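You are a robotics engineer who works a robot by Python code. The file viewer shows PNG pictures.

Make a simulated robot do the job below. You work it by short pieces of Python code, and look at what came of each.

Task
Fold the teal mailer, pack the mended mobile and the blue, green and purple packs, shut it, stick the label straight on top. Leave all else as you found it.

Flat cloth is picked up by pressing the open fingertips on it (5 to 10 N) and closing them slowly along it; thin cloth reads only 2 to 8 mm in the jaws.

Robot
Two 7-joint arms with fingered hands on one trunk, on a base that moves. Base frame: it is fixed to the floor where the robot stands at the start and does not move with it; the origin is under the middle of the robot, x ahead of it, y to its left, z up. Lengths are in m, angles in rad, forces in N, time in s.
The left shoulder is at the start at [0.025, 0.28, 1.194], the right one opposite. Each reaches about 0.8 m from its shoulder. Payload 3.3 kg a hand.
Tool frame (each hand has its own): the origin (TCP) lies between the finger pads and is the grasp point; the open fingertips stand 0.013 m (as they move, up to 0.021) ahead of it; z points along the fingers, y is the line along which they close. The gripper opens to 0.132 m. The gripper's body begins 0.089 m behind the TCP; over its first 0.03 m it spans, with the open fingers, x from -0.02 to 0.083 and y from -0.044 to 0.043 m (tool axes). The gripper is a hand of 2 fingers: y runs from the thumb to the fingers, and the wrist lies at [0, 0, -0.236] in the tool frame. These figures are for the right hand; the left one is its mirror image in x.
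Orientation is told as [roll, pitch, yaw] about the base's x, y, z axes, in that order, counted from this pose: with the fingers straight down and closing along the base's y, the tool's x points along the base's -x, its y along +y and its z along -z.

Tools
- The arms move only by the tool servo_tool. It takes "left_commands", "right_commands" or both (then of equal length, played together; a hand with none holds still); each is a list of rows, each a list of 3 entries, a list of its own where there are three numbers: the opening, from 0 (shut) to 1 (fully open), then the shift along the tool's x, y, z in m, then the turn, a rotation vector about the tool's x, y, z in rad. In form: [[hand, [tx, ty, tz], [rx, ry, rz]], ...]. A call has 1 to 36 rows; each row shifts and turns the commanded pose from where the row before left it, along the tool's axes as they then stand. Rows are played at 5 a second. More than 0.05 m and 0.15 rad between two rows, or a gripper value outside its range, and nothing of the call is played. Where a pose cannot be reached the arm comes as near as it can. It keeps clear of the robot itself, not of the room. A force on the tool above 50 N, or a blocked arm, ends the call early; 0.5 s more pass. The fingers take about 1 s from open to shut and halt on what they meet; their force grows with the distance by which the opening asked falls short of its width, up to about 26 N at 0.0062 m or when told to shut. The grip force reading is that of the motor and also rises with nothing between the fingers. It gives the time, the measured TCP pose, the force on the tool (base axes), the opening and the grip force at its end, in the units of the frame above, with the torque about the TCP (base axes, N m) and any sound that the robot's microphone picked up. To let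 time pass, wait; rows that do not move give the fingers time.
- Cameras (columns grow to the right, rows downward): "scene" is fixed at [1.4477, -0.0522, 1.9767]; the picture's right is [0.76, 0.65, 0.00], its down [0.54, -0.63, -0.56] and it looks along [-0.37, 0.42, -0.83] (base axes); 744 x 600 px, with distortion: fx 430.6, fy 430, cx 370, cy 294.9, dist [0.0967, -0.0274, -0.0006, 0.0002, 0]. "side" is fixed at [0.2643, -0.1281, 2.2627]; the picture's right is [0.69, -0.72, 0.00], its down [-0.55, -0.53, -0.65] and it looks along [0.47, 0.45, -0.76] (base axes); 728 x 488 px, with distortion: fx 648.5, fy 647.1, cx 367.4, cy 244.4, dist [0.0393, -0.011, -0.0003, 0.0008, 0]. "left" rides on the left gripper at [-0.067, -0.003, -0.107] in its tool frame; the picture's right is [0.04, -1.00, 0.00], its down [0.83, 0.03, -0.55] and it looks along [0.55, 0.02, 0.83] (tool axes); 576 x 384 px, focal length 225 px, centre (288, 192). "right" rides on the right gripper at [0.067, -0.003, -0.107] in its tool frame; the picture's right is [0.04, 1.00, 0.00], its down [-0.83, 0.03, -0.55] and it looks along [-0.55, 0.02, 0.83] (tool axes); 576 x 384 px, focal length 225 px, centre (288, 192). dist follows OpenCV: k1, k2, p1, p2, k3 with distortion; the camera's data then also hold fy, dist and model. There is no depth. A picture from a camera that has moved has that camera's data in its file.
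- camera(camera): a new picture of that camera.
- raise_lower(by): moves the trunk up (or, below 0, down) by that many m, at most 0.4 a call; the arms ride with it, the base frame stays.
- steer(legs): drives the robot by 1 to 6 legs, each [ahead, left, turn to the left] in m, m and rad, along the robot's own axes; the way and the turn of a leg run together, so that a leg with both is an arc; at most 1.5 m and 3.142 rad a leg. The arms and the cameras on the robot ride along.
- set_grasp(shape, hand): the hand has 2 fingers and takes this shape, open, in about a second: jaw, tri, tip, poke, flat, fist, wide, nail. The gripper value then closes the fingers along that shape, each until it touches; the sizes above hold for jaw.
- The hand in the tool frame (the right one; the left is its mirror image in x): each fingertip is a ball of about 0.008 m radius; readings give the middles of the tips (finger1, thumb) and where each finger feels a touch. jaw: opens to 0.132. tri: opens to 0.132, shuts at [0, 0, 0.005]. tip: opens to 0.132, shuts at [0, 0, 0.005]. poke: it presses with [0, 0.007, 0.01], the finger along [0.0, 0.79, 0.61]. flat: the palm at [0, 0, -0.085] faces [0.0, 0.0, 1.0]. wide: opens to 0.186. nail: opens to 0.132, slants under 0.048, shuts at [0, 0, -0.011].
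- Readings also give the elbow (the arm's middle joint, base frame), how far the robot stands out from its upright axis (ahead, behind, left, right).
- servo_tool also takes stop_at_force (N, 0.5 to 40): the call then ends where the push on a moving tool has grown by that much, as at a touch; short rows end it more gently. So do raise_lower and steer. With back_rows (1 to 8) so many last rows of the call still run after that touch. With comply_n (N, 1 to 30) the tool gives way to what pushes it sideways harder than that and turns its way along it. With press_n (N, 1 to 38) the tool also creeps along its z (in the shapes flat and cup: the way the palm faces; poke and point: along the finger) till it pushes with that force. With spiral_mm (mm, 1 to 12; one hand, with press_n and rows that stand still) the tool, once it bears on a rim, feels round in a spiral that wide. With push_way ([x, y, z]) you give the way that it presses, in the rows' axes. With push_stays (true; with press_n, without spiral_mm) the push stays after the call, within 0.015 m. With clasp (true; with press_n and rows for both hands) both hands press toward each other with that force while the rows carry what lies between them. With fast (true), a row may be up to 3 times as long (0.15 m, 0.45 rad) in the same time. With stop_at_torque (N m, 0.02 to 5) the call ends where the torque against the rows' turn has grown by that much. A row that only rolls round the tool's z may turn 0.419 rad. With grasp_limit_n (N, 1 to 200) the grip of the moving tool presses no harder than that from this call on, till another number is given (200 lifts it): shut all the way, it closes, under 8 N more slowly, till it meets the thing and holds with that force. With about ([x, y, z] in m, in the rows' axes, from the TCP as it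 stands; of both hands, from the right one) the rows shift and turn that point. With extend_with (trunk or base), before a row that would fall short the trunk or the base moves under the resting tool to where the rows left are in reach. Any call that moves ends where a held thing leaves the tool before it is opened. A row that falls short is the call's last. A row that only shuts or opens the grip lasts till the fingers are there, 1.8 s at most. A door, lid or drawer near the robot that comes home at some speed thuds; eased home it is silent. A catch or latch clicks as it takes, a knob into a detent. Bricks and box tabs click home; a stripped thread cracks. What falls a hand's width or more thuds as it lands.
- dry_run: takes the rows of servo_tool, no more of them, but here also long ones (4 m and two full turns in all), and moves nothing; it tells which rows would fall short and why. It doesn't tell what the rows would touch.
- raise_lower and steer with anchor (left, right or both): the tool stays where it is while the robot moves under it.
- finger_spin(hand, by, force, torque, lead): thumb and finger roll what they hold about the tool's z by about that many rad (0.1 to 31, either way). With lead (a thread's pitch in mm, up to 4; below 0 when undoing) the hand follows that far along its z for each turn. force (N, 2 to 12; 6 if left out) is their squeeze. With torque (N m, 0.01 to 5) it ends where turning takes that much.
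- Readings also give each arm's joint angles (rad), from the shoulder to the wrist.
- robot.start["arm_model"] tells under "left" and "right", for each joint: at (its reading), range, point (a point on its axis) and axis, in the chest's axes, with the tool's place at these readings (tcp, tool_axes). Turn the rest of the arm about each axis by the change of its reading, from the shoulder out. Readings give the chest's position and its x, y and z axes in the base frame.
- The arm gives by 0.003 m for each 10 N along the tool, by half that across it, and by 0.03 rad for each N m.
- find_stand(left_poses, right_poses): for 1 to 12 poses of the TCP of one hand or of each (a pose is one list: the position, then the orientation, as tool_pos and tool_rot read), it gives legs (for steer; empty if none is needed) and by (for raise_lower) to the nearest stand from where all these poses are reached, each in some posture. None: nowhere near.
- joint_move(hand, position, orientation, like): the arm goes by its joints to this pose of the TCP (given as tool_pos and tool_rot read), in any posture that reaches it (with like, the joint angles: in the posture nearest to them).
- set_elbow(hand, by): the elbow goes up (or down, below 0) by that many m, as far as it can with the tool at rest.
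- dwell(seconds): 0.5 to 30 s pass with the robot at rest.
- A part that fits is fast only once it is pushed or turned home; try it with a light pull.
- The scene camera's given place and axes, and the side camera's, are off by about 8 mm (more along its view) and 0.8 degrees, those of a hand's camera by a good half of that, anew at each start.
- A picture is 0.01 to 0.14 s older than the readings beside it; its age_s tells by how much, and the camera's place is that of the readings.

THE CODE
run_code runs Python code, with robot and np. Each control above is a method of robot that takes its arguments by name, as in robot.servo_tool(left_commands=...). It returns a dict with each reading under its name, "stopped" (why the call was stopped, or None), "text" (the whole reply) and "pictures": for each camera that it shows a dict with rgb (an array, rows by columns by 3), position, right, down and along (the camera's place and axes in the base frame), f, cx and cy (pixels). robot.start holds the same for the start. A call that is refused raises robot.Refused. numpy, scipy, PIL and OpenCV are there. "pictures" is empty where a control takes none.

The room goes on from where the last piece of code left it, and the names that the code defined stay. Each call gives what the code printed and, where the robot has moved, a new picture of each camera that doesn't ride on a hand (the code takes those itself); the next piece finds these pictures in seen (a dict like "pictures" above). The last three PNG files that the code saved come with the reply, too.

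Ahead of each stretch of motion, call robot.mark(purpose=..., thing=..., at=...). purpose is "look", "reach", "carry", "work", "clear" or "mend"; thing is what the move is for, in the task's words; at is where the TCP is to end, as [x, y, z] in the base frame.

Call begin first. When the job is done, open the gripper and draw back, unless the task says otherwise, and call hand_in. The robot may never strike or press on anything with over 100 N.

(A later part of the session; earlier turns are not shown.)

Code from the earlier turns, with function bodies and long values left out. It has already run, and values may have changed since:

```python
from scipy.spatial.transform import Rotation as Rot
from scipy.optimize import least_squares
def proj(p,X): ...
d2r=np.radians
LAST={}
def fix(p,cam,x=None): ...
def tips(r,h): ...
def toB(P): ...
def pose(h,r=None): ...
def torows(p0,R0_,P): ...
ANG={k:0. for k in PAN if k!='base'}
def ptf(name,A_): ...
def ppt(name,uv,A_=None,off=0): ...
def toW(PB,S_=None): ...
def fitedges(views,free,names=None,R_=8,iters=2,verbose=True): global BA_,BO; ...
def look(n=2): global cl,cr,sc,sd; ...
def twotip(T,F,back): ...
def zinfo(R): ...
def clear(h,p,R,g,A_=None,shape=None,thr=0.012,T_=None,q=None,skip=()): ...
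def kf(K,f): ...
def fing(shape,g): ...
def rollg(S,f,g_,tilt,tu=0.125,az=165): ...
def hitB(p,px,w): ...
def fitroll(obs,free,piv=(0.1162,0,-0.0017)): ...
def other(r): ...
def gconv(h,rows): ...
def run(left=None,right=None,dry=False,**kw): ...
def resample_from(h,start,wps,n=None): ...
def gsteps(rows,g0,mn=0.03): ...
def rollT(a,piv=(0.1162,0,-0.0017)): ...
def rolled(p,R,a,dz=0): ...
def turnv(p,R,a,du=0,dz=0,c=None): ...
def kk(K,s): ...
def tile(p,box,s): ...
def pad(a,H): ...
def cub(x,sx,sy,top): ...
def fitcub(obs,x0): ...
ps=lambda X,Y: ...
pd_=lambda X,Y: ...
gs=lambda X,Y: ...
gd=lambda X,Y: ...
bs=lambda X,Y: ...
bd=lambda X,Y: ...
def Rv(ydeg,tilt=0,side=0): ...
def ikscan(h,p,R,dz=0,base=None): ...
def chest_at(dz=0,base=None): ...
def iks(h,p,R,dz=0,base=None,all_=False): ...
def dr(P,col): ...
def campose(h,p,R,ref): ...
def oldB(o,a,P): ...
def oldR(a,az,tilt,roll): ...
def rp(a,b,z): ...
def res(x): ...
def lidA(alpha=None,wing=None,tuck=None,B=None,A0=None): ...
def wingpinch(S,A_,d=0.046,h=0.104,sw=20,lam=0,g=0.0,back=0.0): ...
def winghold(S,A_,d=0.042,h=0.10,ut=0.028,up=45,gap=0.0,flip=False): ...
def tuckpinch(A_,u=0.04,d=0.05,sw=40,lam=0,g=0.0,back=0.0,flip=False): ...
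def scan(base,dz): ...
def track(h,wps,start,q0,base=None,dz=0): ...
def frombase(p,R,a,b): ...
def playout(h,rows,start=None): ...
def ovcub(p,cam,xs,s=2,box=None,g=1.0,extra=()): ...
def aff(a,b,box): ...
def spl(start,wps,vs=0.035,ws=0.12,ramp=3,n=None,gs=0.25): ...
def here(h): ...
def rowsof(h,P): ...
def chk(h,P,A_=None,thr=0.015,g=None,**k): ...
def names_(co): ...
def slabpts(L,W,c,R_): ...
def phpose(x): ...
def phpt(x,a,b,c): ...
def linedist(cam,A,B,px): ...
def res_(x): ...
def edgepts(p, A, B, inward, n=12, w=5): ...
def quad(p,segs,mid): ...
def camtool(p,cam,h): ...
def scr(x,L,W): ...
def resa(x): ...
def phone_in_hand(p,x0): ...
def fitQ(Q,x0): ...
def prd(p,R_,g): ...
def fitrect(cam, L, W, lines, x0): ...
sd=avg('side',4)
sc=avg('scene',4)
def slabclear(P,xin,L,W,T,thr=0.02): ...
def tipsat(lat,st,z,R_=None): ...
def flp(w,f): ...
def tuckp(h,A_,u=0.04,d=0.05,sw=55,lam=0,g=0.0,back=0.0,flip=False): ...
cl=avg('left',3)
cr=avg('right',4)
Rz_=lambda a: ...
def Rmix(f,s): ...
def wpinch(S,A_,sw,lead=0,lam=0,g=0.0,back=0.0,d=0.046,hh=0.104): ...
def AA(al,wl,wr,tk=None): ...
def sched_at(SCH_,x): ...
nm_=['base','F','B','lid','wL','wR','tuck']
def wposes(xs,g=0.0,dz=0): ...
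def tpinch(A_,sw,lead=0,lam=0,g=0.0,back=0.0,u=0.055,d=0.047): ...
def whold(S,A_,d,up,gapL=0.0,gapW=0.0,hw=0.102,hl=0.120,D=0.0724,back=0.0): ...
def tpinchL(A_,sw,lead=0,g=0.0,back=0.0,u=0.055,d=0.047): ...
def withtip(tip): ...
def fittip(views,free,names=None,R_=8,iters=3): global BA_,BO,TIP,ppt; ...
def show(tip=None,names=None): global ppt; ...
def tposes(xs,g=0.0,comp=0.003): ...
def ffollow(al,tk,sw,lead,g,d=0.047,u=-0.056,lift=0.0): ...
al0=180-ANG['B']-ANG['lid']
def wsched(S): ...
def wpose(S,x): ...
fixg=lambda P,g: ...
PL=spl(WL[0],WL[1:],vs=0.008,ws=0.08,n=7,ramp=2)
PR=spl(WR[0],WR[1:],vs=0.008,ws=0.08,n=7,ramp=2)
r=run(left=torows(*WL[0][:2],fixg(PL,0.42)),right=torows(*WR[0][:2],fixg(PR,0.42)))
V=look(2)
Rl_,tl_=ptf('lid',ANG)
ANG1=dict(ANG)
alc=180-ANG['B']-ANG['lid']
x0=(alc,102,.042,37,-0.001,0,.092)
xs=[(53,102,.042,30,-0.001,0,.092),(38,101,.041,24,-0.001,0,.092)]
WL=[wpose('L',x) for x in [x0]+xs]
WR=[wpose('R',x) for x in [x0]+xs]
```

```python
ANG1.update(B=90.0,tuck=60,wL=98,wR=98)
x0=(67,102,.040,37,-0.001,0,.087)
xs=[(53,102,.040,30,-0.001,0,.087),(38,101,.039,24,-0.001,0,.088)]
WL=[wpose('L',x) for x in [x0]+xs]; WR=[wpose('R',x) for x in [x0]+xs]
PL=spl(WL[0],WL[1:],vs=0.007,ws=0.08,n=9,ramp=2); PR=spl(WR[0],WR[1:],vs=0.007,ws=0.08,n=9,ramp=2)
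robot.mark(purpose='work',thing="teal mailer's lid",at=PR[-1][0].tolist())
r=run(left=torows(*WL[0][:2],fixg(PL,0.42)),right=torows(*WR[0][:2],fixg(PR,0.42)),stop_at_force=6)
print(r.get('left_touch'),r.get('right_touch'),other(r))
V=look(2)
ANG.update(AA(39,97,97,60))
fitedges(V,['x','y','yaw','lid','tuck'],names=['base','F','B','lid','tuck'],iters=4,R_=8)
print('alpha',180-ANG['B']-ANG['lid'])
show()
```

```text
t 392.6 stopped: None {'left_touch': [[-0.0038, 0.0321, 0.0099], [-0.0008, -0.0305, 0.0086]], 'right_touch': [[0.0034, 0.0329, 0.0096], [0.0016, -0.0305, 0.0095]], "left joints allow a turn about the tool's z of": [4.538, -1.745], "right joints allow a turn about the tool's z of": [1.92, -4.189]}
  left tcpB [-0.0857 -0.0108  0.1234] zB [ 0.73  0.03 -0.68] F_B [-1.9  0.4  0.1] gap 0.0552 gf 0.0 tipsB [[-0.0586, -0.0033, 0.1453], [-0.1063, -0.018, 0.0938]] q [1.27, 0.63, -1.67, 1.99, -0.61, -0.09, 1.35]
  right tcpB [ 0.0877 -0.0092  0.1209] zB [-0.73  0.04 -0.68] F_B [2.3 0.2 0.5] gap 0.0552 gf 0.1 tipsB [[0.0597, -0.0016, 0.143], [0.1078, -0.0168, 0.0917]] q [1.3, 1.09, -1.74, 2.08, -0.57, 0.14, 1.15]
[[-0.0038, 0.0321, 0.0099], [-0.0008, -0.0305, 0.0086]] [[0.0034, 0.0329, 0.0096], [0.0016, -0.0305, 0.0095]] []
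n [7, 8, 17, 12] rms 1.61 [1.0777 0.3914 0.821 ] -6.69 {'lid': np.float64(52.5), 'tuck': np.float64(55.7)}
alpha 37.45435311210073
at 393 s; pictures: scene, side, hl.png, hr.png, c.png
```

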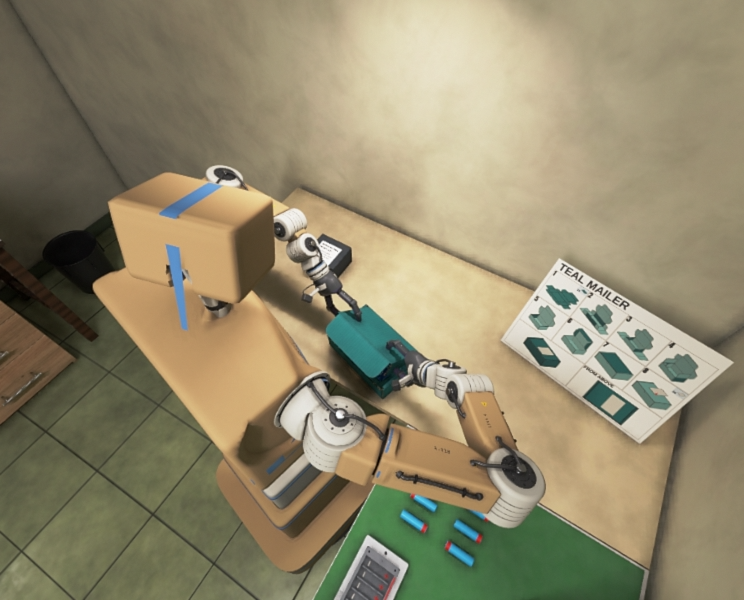

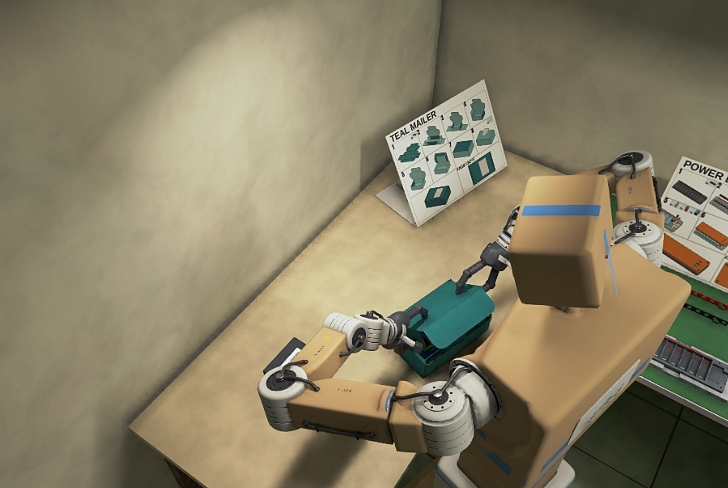

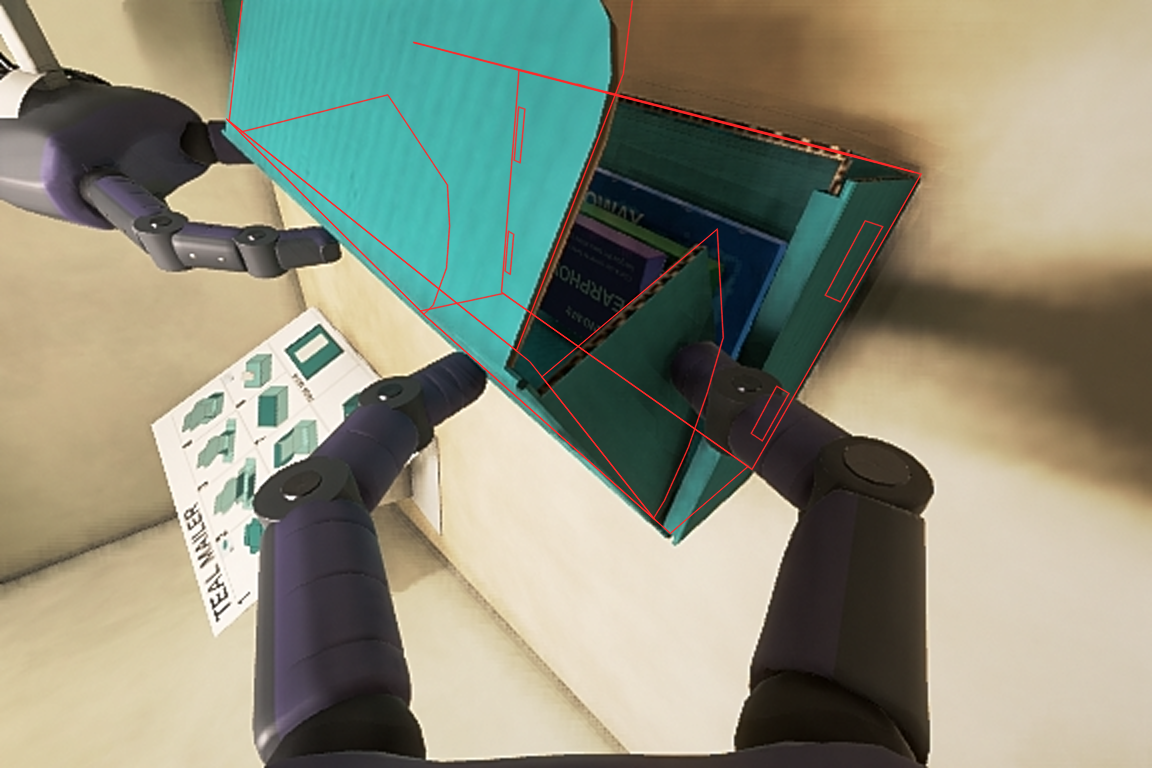

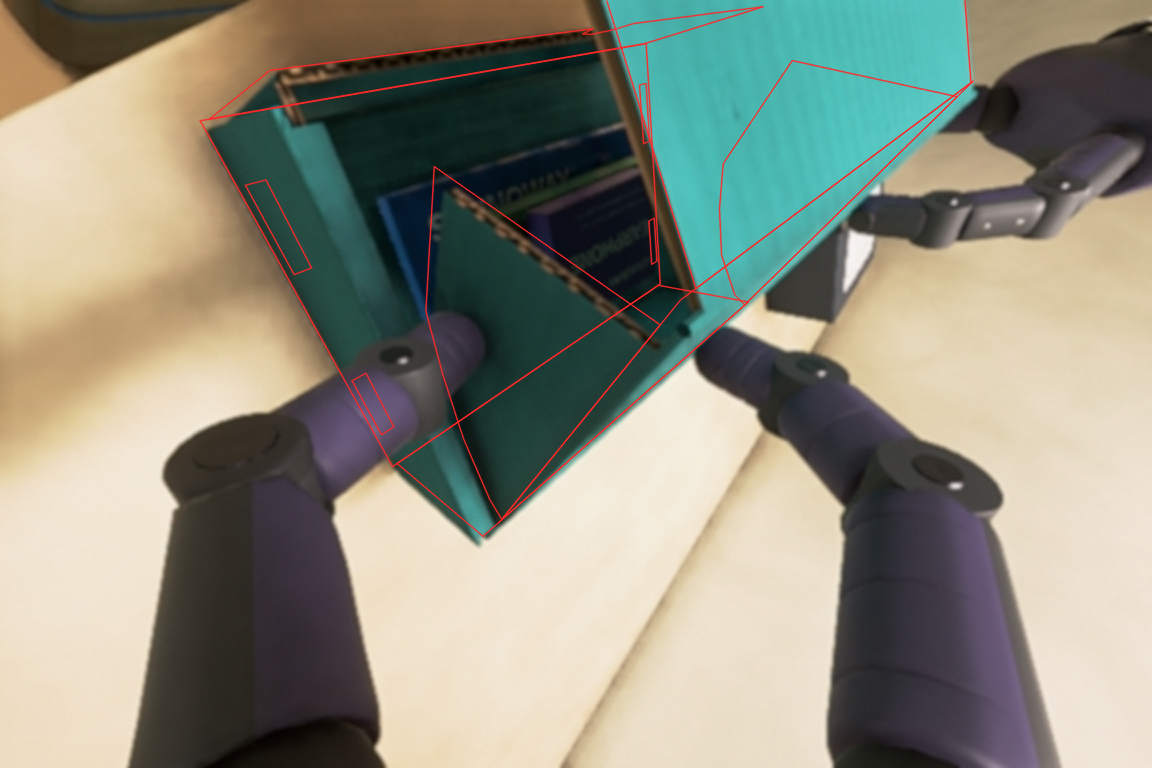

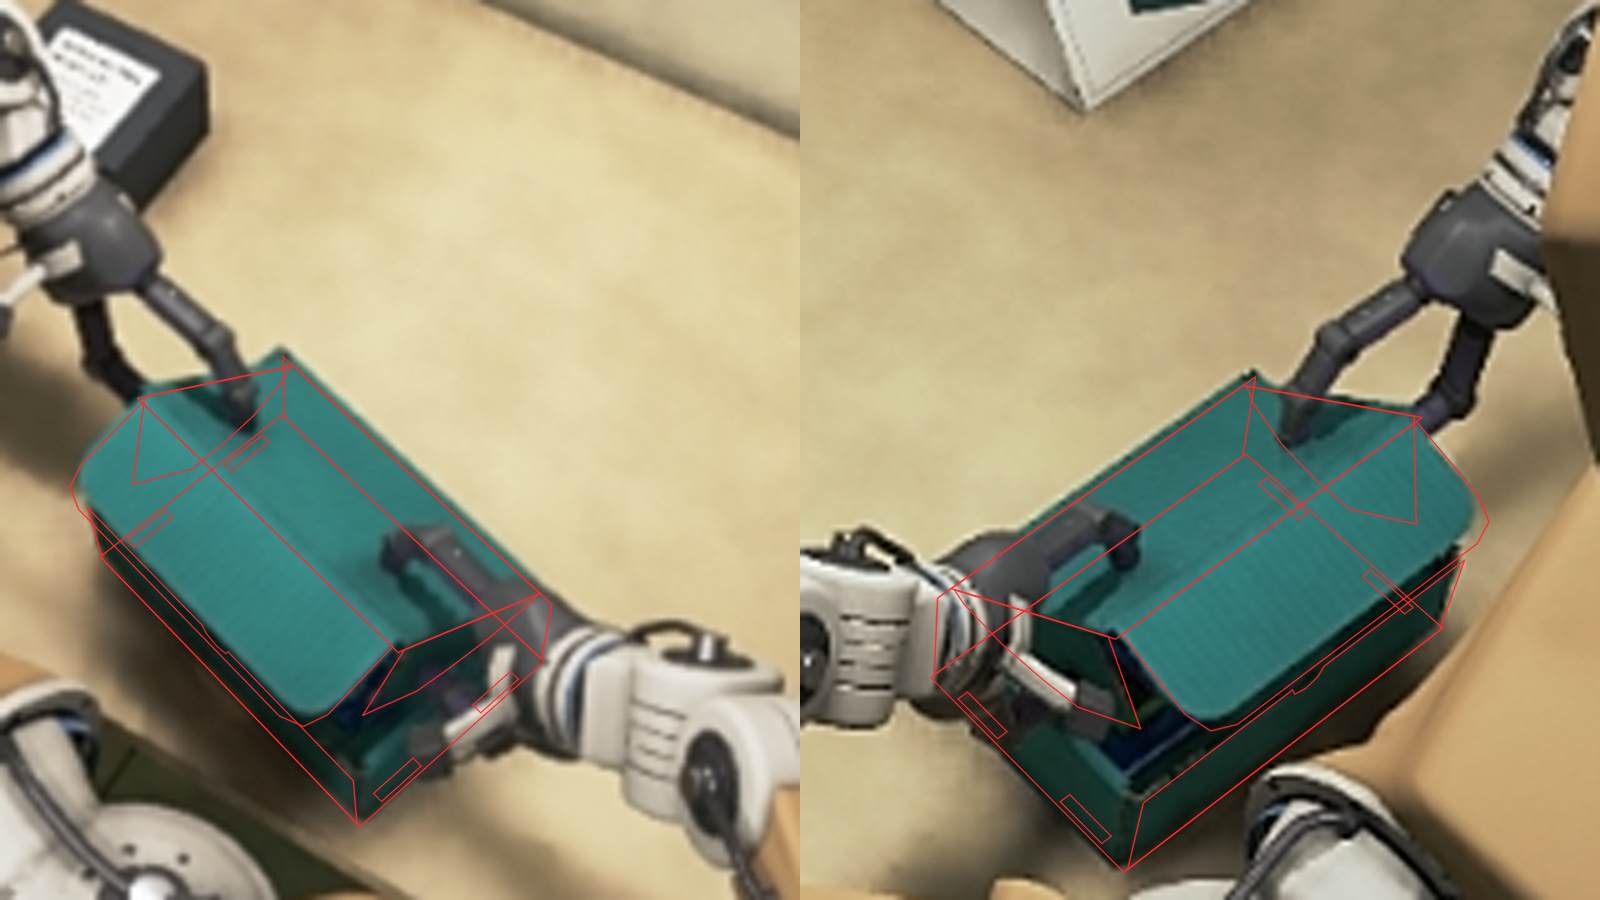

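```python
BO=np.array([1.0775,0.3937,0.821]); BA_=d2r(-6.0)
ANG.update(AA(38,98,98,62)); ANG['B']=88; ANG['lid']=54
fitedges(V,['x','y','yaw','B','F','lid','tuck'],names=['base','F','B','lid','tuck'],iters=3,R_=6)
print('alpha',180-ANG['B']-ANG['lid'])
Rl_,tl_=ptf('lid',ANG)
for h in('left','right'):
    print(h,((toB(tips(LAST,h))-tl_)@Rl_-[0,0.145,0]).round(4).tolist())
show()
```

```text
n [12, 12, 8, 10] rms 0.92 [1.0808 0.4189 0.821 ] -6.9 {'B': np.float64(132.8), 'F': np.float64(62.4), 'lid': np.float64(0.0), 'tuck': np.float64(67.8)}
alpha 47.171313242144215
left [[-0.0594, 0.1061, -0.0227], [-0.1068, 0.0788, 0.0236]]
right [[0.0589, 0.1018, -0.0239], [0.1072, 0.074, 0.0215]]
at 393 s; pictures: hl.png, hr.png, c.png
```

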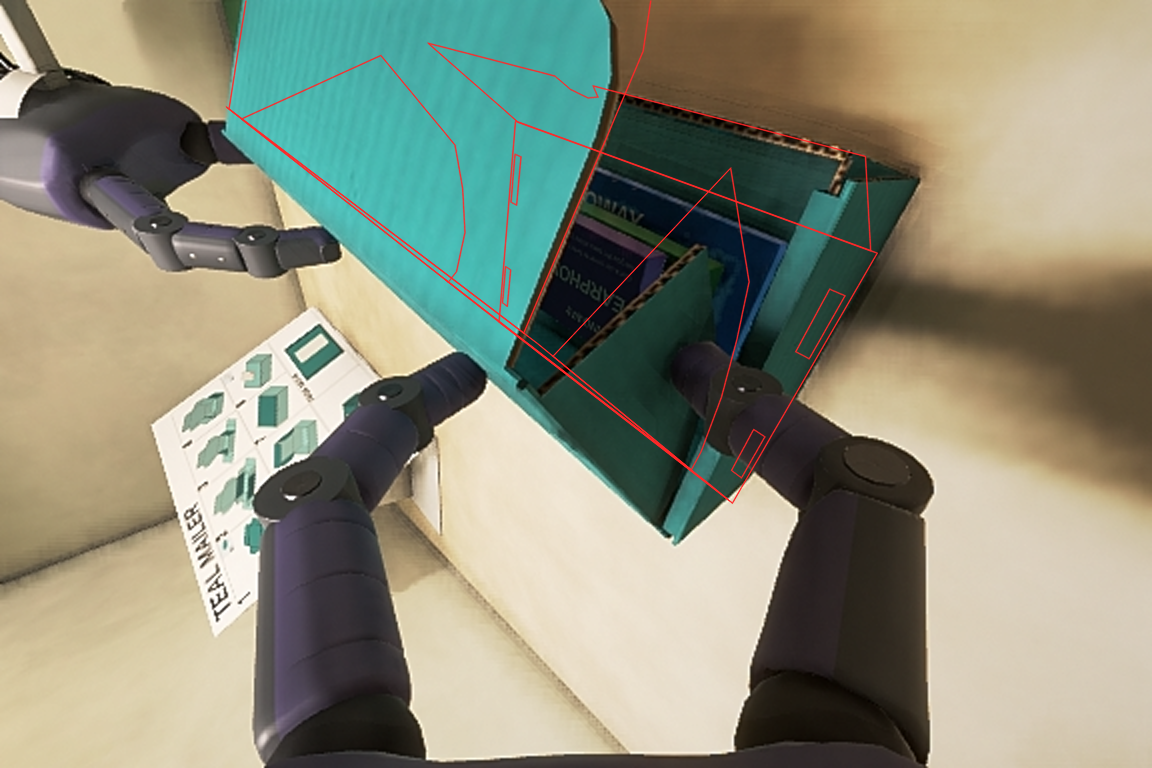

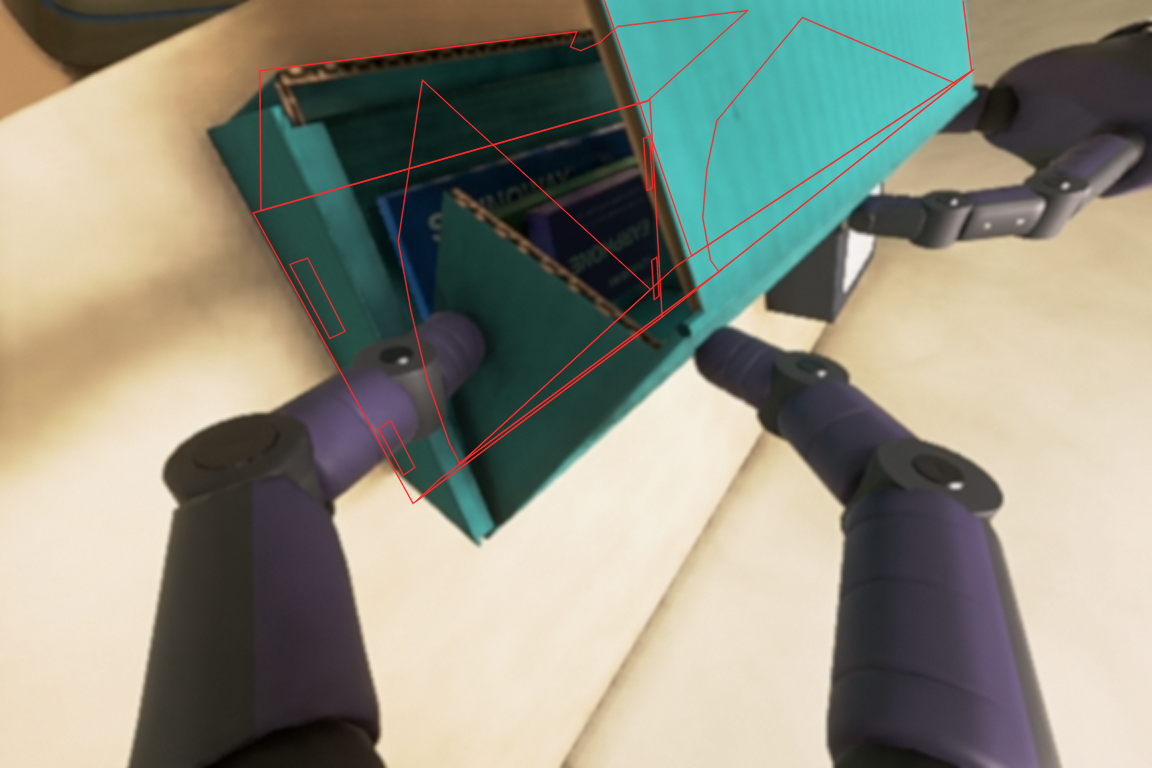

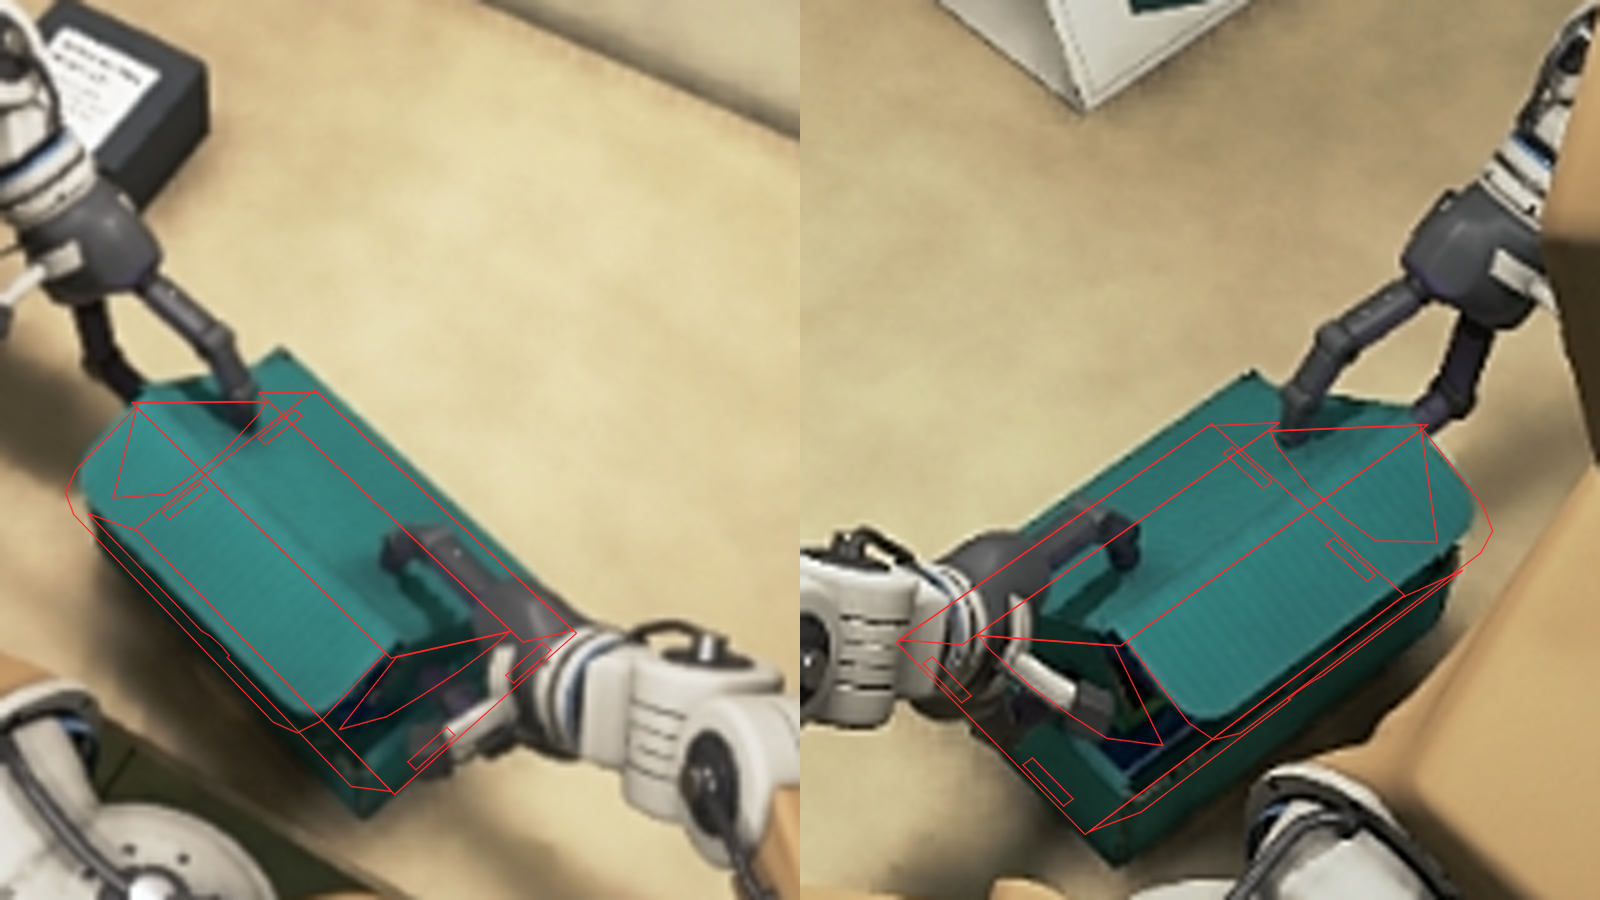

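```python
BO=np.array([1.0775,0.3937,0.821]); BA_=d2r(-6.0)
ANG.update(AA(38,98,98,60)); ANG['B']=88; ANG['lid']=54; ANG['F']=86.6
def fitpts(obs,free,prior=None):
    global BO,BA_
    def unpack(x):
        A_=dict(ANG); o=BO.copy(); a_=BA_
        for k,val in zip(free,x):
            if k in('x','y','z'): o['xyz'.index(k)]+=val/1000
            elif k=='yaw': a_+=d2r(val)
            else: A_[k]+=val
        return A_,(o,a_)
    def res(x):
        A_,S_=unpack(x); out=[x*0.03]
        for p,cm,pan,uv,off,px,wt in obs: out.append((proj(fix(p,cm),toW(ppt(pan,uv,A_,off),S_))[0]-px)*wt)
        return np.concatenate(out)
    s_=least_squares(res,np.zeros(len(free)),loss='soft_l1'); A_,(BO,BA_)=unpack(s_.x); ANG.update(A_)
    print(s_.fun[len(free):].reshape(-1,2).round(1).tolist()); print(BO,np.degrees(BA_).round(2),{k:round(ANG[k],1) for k in free if k in ANG},'alpha',round(180-ANG['B']-ANG['lid'],1))
h2=lambda x,y:np.array([(x+.5)/2-.5,(y+.5)/2-.5])
s5=lambda x,y:np.array([(x+.5)/5-.5+310,(y+.5)/5-.5+235]); d5=lambda x,y:np.array([(x-800+.5)/5-.5+360,(y+.5)/5-.5+205])
obs=[(cl,'left','base',(-0.1162,-0.0745),-0.001,h2(919,178),.5),(cl,'left','B',(-0.112,0.145),-0.001,h2(668,536),.5),(cl,'left','lid',(-0.103,0.289),-0.001,h2(521,386),.5),(cl,'left','F',(-0.112,-0.1435),-0.001,h2(850,155),.5),
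(cr,'right','base',(0.1162,-0.0745),-0.001,h2(208,130),.5),(cr,'right','B',(0.112,0.145),-0.001,h2(486,538),.5),(cr,'right','lid',(0.103,0.289),-0.001,h2(686,333),.5),(cr,'right','F',(0.112,-0.1435),-0.001,h2(278,72),.5),
(cl,'left','tuck',(-0.094,0.349),-0.001,h2(611,35),.3),
(sc,'scene','lid',(0.103,0.289),-0.001,s5(402,643),1),(sd,'side','lid',(-0.103,0.289),-0.001,d5(1112,632),1),(sd,'side','lid',(0.103,0.289),-0.001,d5(1412,408),1),
(sc,'scene','tuck',(0.081,0.354),-0.001,s5(305,715),1),(sd,'side','tuck',(-0.081,0.354),-0.001,d5(1232,714),1),(sc,'scene','B',(-0.112,0.145),-0.001,s5(282,347),1),(sd,'side','B',(0.112,0.145),-0.001,d5(1252,370),1)]
fitpts(obs,['x','y','yaw','B','F','lid','tuck'])
Rl_,tl_=ptf('lid',ANG)
for h in('left','right'):
    print(h,toB(tips(LAST,h)).round(4).tolist(),((toB(tips(LAST,h))-tl_)@Rl_-[0,0.145,0]).round(4).tolist())
show()
```

```text
[[0.9, 0.9], [-0.3, 0.9], [-0.1, -0.3], [0.4, 0.3], [-2.6, 0.2], [0.1, 1.4], [0.8, 0.4], [-1.9, 0.4], [4.6, -1.2], [0.6, 0.3], [-0.8, -0.4], [0.5, 0.2], [-3.4, -0.8], [-1.0, 1.2], [1.3, 0.9], [-0.8, 0.2]]
[1.0781 0.3942 0.821 ] -6.64 {'B': np.float64(89.0), 'F': np.float64(85.4), 'lid': np.float64(53.2), 'tuck': np.float64(61.5)} alpha 37.7
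left [[-0.0597, -0.0046, 0.1453], [-0.1072, -0.0198, 0.0938]] [[-0.0597, 0.1086, -0.0099], [-0.1072, 0.0891, 0.0401]]
right [[0.0586, -0.0014, 0.143], [0.1068, -0.016, 0.0917]] [[0.0586, 0.1046, -0.0101], [0.1068, 0.0848, 0.0394]]
at 393 s; pictures: hl.png, hr.png, c.png
```

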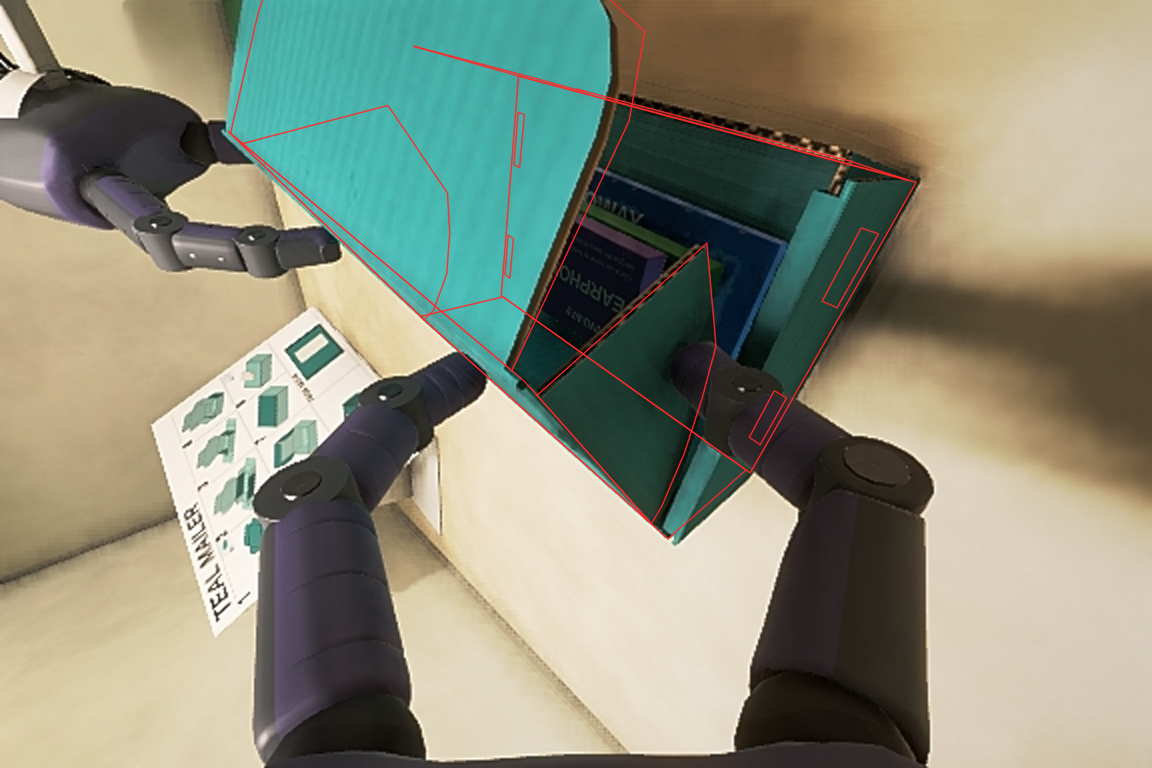

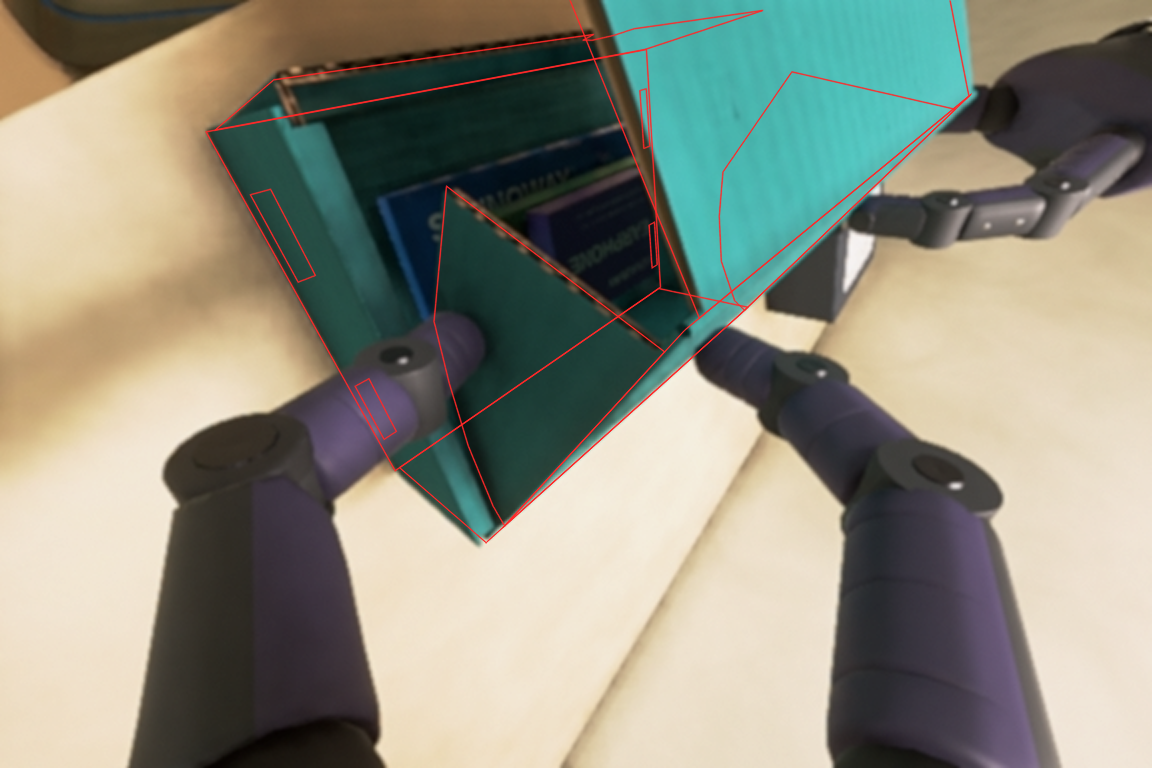

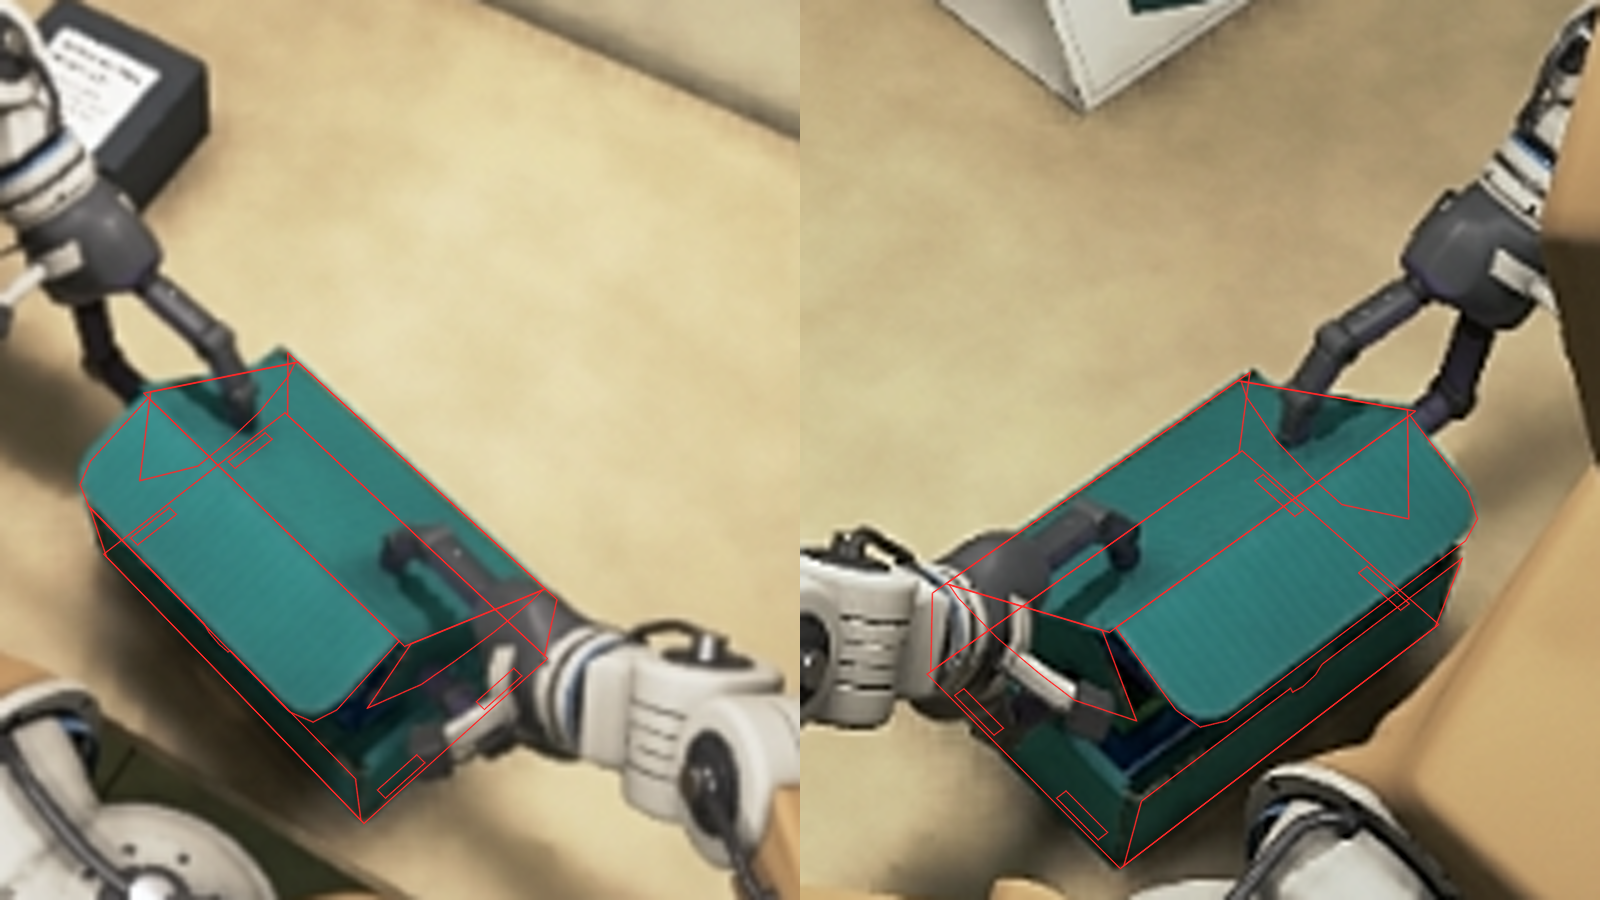

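```python
ANG['tuck']=58; ANG['wL']=ANG['wR']=90; ANG1=dict(ANG)
def vblock(S,al,tk,uF,sF,uT,d,el,gapT=0.0,gapL=0.0):
    sg=1 if S=='R' else -1; A_=AA(al,90,90,tk)
    F_=ppt('lid',(sg*uF,0.145+sF),A_,-0.0100-gapL)[0]; T_=ppt('tuck',(sg*uT,0.289+d),A_,-0.0097-gapT)[0]
    y=(F_-T_)/np.linalg.norm(F_-T_); o=np.array([0,-y[2],y[1]]); o/=np.linalg.norm(o)
    return twotip(T_,F_,np.array([sg*np.cos(d2r(el)),0,0])+o*np.sin(d2r(el)))
print(robot.start['arm_model']['right'].keys() if hasattr(robot.start['arm_model']['right'],'keys') else None)
for S,h in(('L','left'),('R','right')):
  for el in(25,40):
    for uT in (0.065,0.085):
      print(S,'el',el,'uT',uT)
      for al,tk,d in[(34,58,.05),(32,106,.042),(21,103,.040)]:
        w=vblock(S,al,tk,0.059,0.106,uT,d,el)
        print('   ',al,tk,toB(w[0]).round(3),zinfo(w[1]),round(w[2],2),iks(h,w[0],w[1]),clear(h,*w,AA(al,90,90,tk),thr=0.008))
```

```text
dict_keys(['at', 'range', 'point', 'axis', 'slides', 'tcp', 'tool_axes'])
L el 25 uT 0.065
    34 58 [-0.067 -0.05   0.141] az -4 tilt 65 0.53 ('m0.60', [0.72, 0.65, -1.1, 1.91, -0.8, 0.12, 2.34]) {'ftip-lid': -1, 'f0-lid': 2, 'f1-lid': 8, 'ttip-tuck': -1, 't0-tuck': 2, 't1-tuck': 6}
    32 106 [-0.067 -0.039  0.125] az 6 tilt 65 0.36 ('m0.55', [0.41, 0.57, -0.79, 1.96, -0.89, -0.1, 1.79]) {'ftip-lid': -1, 'f0-lid': 3, 'ttip-tuck': -1, 't0-tuck': 2, 't1-tuck': 6}
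    21 103 [-0.067 -0.048  0.103] az 9 tilt 66 0.36 ('m0.56', [0.22, 0.5, -0.64, 1.95, -0.91, -0.17, 1.5]) {'ttip-F': 6, 't0-F': 7, 'ftip-lid': -1, 'f0-lid': 3, 'ttip-tuck': -1, 't0-tuck': 2, 't1-tuck': 6}
L el 25 uT 0.085
    34 58 [-0.076 -0.049  0.141] az -17 tilt 64 0.56 ('m0.61', [0.96, 0.6, -1.3, 1.71, -0.85, 0.4, 2.25]) {'ftip-lid': -1, 'f0-lid': 3, 'ttip-tuck': -1, 't0-tuck': 1, 't1-tuck': 5}
    32 106 [-0.076 -0.038  0.125] az -8 tilt 56 0.39 ('m0.67', [0.98, 0.63, -1.35, 1.84, -0.78, 0.16, 1.92]) {'ftip-lid': -1, 'f0-lid': 4, 'ttip-tuck': -1, 't0-tuck': 0, 't1-tuck': 3}
    21 103 [-0.076 -0.047  0.104] az -3 tilt 55 0.39 ('m0.61', [0.88, 0.66, -1.35, 1.91, -0.7, 0.02, 1.76]) {'ttip-F': 6, 'ftip-lid': -1, 'f0-lid': 4, 'ttip-tuck': -1, 't0-tuck': 0, 't1-tuck': 3}
L el 40 uT 0.065
    34 58 [-0.066 -0.05   0.143] az -4 tilt 50 0.53 ('m0.39', [0.93, 0.56, -1.16, 2.0, -1.01, -0.1, 2.61]) {'ftip-lid': -1, 'f0-lid': 4, 'ttip-tuck': -1, 't0-tuck': 3}
    32 106 [-0.066 -0.04   0.126] az 14 tilt 51 0.36 ('m0.37', [0.58, 0.55, -0.94, 2.15, -0.97, -0.49, 2.1]) {'ftip-lid': -1, 'f0-lid': 4, 'ttip-tuck': -1, 't0-tuck': 3}
    21 103 [-0.066 -0.049  0.104] az 20 tilt 54 0.36 ('m0.35', [0.27, 0.48, -0.74, 2.16, -0.92, -0.61, 1.71]) {'ttip-F': 6, 'ftip-lid': -1, 'f0-lid': 4, 'ttip-tuck': -1, 't0-tuck': 3}
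L el 40 uT 0.085
    34 58 [-0.076 -0.049  0.143] az -17 tilt 49 0.56 ('m0.52', [1.18, 0.54, -1.43, 1.85, -0.92, 0.2, 2.48]) {'ftip-lid': -1, 'f0-lid': 4, 'ttip-tuck': -1, 't0-tuck': 3}
    32 106 [-0.075 -0.039  0.126] az 1 tilt 43 0.39 ('m0.48', [1.03, 0.56, -1.3, 2.04, -0.97, -0.22, 2.18]) {'ftip-lid': -1, 'f0-lid': 5, 'ttip-tuck': -1, 't0-tuck': 2, 't1-tuck': 6}
    21 103 [-0.075 -0.048  0.105] az 9 tilt 44 0.39 ('m0.41', [0.81, 0.56, -1.17, 2.11, -0.99, -0.44, 1.97]) {'ttip-F': 6, 'ftip-lid': -1, 'f0-lid': 5, 'ttip-tuck': -1, 't0-tuck': 2, 't1-tuck': 6}
R el 25 uT 0.065
    34 58 [ 0.067 -0.05   0.141] az -175 tilt 65 0.53 ('m0.51', [0.59, 1.08, -1.0, 2.0, -0.73, 0.4, 2.25]) {'ftip-lid': -1, 'f0-lid': 2, 'f1-lid': 8, 'ttip-tuck': -1, 't0-tuck': 2, 't1-tuck': 6}
    32 106 [ 0.067 -0.039  0.125] az 173 tilt 65 0.36 ('m0.48', [0.11, 0.88, -0.38, 2.03, -0.97, 0.18, 1.71]) {'ftip-lid': -1, 'f0-lid': 3, 'ttip-tuck': -1, 't0-tuck': 2, 't1-tuck': 6}
    21 103 [ 0.067 -0.048  0.103] az 170 tilt 66 0.36 ('m0.49', [-0.04, 0.82, -0.31, 2.02, -0.93, 0.14, 1.46]) {'ttip-F': 6, 't0-F': 7, 'ftip-lid': -1, 'f0-lid': 3, 'ttip-tuck': -1, 't0-tuck': 2, 't1-tuck': 6}
R el 25 uT 0.085
    34 58 [ 0.076 -0.049  0.141] az -162 tilt 64 0.56 ('m0.61', [0.94, 1.0, -1.3, 1.81, -0.85, 0.62, 2.12]) {'ftip-lid': -1, 'f0-lid': 3, 'ttip-tuck': -1, 't0-tuck': 1, 't1-tuck': 5}
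    32 106 [ 0.076 -0.038  0.125] az -171 tilt 56 0.39 ('m0.57', [0.93, 1.05, -1.32, 1.95, -0.75, 0.38, 1.79]) {'ftip-lid': -1, 'f0-lid': 4, 'ttip-tuck': -1, 't0-tuck': 0, 't1-tuck': 3}
    21 103 [ 0.076 -0.047  0.104] az -176 tilt 55 0.39 ('m0.51', [0.82, 1.09, -1.33, 2.01, -0.64, 0.26, 1.64]) {'ttip-F': 6, 'ftip-lid': -1, 'f0-lid': 4, 'ttip-tuck': -1, 't0-tuck': 0, 't1-tuck': 3}
R el 40 uT 0.065
    34 58 [ 0.066 -0.05   0.143] az -175 tilt 50 0.53 ('m0.37', [0.66, 0.97, -0.83, 2.15, -1.07, 0.12, 2.46]) {'ftip-lid': -1, 'f0-lid': 4, 'ttip-tuck': -1, 't0-tuck': 3}
    32 106 [ 0.066 -0.04   0.126] az 165 tilt 51 0.36 ('m0.23', [0.24, 0.95, -0.53, 2.29, -0.94, -0.19, 1.99]) {'ftip-lid': -1, 'f0-lid': 4, 'ttip-tuck': -1, 't0-tuck': 3}
    21 103 [ 0.066 -0.049  0.104] az 159 tilt 54 0.36 ('m0.23', [-0.08, 0.79, -0.26, 2.29, -0.97, -0.28, 1.66]) {'ttip-F': 6, 'ftip-lid': -1, 'f0-lid': 4, 'ttip-tuck': -1, 't0-tuck': 3}
R el 40 uT 0.085
    34 58 [ 0.076 -0.049  0.143] az -162 tilt 49 0.56 ('m0.52', [1.16, 0.99, -1.42, 2.0, -0.92, 0.37, 2.33]) {'ftip-lid': -1, 'f0-lid': 4, 'ttip-tuck': -1, 't0-tuck': 3}
    32 106 [ 0.075 -0.039  0.126] az 178 tilt 43 0.39 ('m0.32', [0.77, 1.0, -0.98, 2.19, -1.03, -0.03, 1.99]) {'ftip-lid': -1, 'f0-lid': 5, 'ttip-tuck': -1, 't0-tuck': 2, 't1-tuck': 6}
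    21 103 [ 0.075 -0.048  0.105] az 170 tilt 44 0.39 ('m0.25', [0.48, 0.99, -0.79, 2.26, -0.99, -0.21, 1.8]) {'ttip-F': 6, 'ftip-lid': -1, 'f0-lid': 5, 'ttip-tuck': -1, 't0-tuck': 2, 't1-tuck': 6}
at 393 s; pictures: none, as the robot has not moved
```

```python
def bstop(S,uc,g,tilt,gap=0.0,w=0.052,side=0):
    sg=1 if S=='R' else -1; t=0.0085+0.066*g; v=0.074+0.0017+0.009+gap
    T_=np.array([uc+sg*t,v,w]); F_=np.array([uc-sg*t,v,w])
    return twotip(T_,F_,np.array([0,np.sin(d2r(tilt)),np.cos(d2r(tilt))]))
for S,h,sg in(('L','left',1),('R','right',-1)):
    for uc,g in((0.055,0.42),(0.035,0.7),(0.015,1.0)):
        for tilt in(12,25):
            w=bstop(S,sg*uc,g,tilt); print(S,uc,g,tilt,iks(h,w[0],w[1]),clear(h,*w,AA(32,90,90,100),thr=0.006))
```

```text
L 0.055 0.42 12 ('E173', [1.39, -0.38, -2.55, 0.05, -0.06, 1.37, 2.19]) {'ftip-B': -1, 'f0-B': 0, 'f1-B': 2, 'ttip-B': -1, 't0-B': 0, 't1-B': 2, 'f0-lid': 4, 'f1-lid': 2, 't0-lid': 4, 't1-lid': 2}
L 0.055 0.42 25 ('E147', [1.4, -0.38, -2.55, 0.15, -0.06, 1.44, 2.17]) {'ftip-B': -1, 'f0-B': 2, 'ttip-B': -1, 't0-B': 2}
L 0.035 0.7 12 ('E166', [1.39, -0.38, -2.55, 0.05, -0.07, 1.39, 2.15]) {'ftip-B': -1, 'f0-B': 0, 'f1-B': 2, 'ttip-B': -1, 't0-B': 0, 't1-B': 2, 'f0-lid': 4, 'f1-lid': 3, 't0-lid': 4, 't1-lid': 3}
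L 0.035 0.7 25 ('E151', [1.39, -0.38, -2.55, 0.13, -0.02, 1.48, 2.18]) {'ftip-B': -1, 'f0-B': 2, 'ttip-B': -1, 't0-B': 2}
L 0.015 1.0 12 ('E161', [1.39, -0.38, -2.55, 0.06, -0.08, 1.4, 2.11]) {'ftip-B': -1, 'f0-B': 0, 'f1-B': 2, 'ttip-B': -1, 't0-B': 0, 't1-B': 2, 'f0-lid': 3, 'f1-lid': 3, 't0-lid': 3, 't1-lid': 3}
L 0.015 1.0 25 ('E146', [1.39, -0.38, -2.55, 0.14, -0.02, 1.5, 2.14]) {'ftip-B': -1, 'f0-B': 2, 'ttip-B': -1, 't0-B': 2}
R 0.055 0.42 12 ('E14', [1.05, -0.38, -0.06, 0.36, -0.81, -1.66, -0.32]) {'ftip-B': -1, 'f0-B': 0, 'f1-B': 2, 'ttip-B': -1, 't0-B': 0, 't1-B': 2, 'f0-lid': 4, 'f1-lid': 2, 't0-lid': 4, 't1-lid': 2}
R 0.055 0.42 25 ('E52', [1.17, -0.38, 0.01, 0.1, 0.0, -1.67, -1.08]) {'ftip-B': -1, 'f0-B': 2, 'ttip-B': -1, 't0-B': 2}
R 0.035 0.7 12 ('m0.04', [1.06, -0.36, -0.03, 0.35, -1.01, -1.67, -0.18]) {'ftip-B': -1, 'f0-B': 0, 'f1-B': 2, 'ttip-B': -1, 't0-B': 0, 't1-B': 2, 'f0-lid': 4, 'f1-lid': 3, 't0-lid': 4, 't1-lid': 3}
R 0.035 0.7 25 ('E32', [1.22, -0.38, 0.03, 0.05, 0.01, -1.64, -1.11]) {'ftip-B': -1, 'f0-B': 2, 'ttip-B': -1, 't0-B': 2}
R 0.015 1.0 12 ('m0.09', [1.07, -0.31, -0.0, 0.32, -1.18, -1.66, -0.05]) {'ftip-B': -1, 'f0-B': 0, 'f1-B': 2, 'ttip-B': -1, 't0-B': 0, 't1-B': 2, 'f0-lid': 3, 'f1-lid': 3, 't0-lid': 3, 't1-lid': 3}
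R 0.015 1.0 25 ('E11', [1.15, -0.38, 0.01, 0.15, 0.0, -1.71, -1.14]) {'ftip-B': -1, 'f0-B': 2, 'ttip-B': -1, 't0-B': 2}
at 393 s; pictures: none, as the robot has not moved
```

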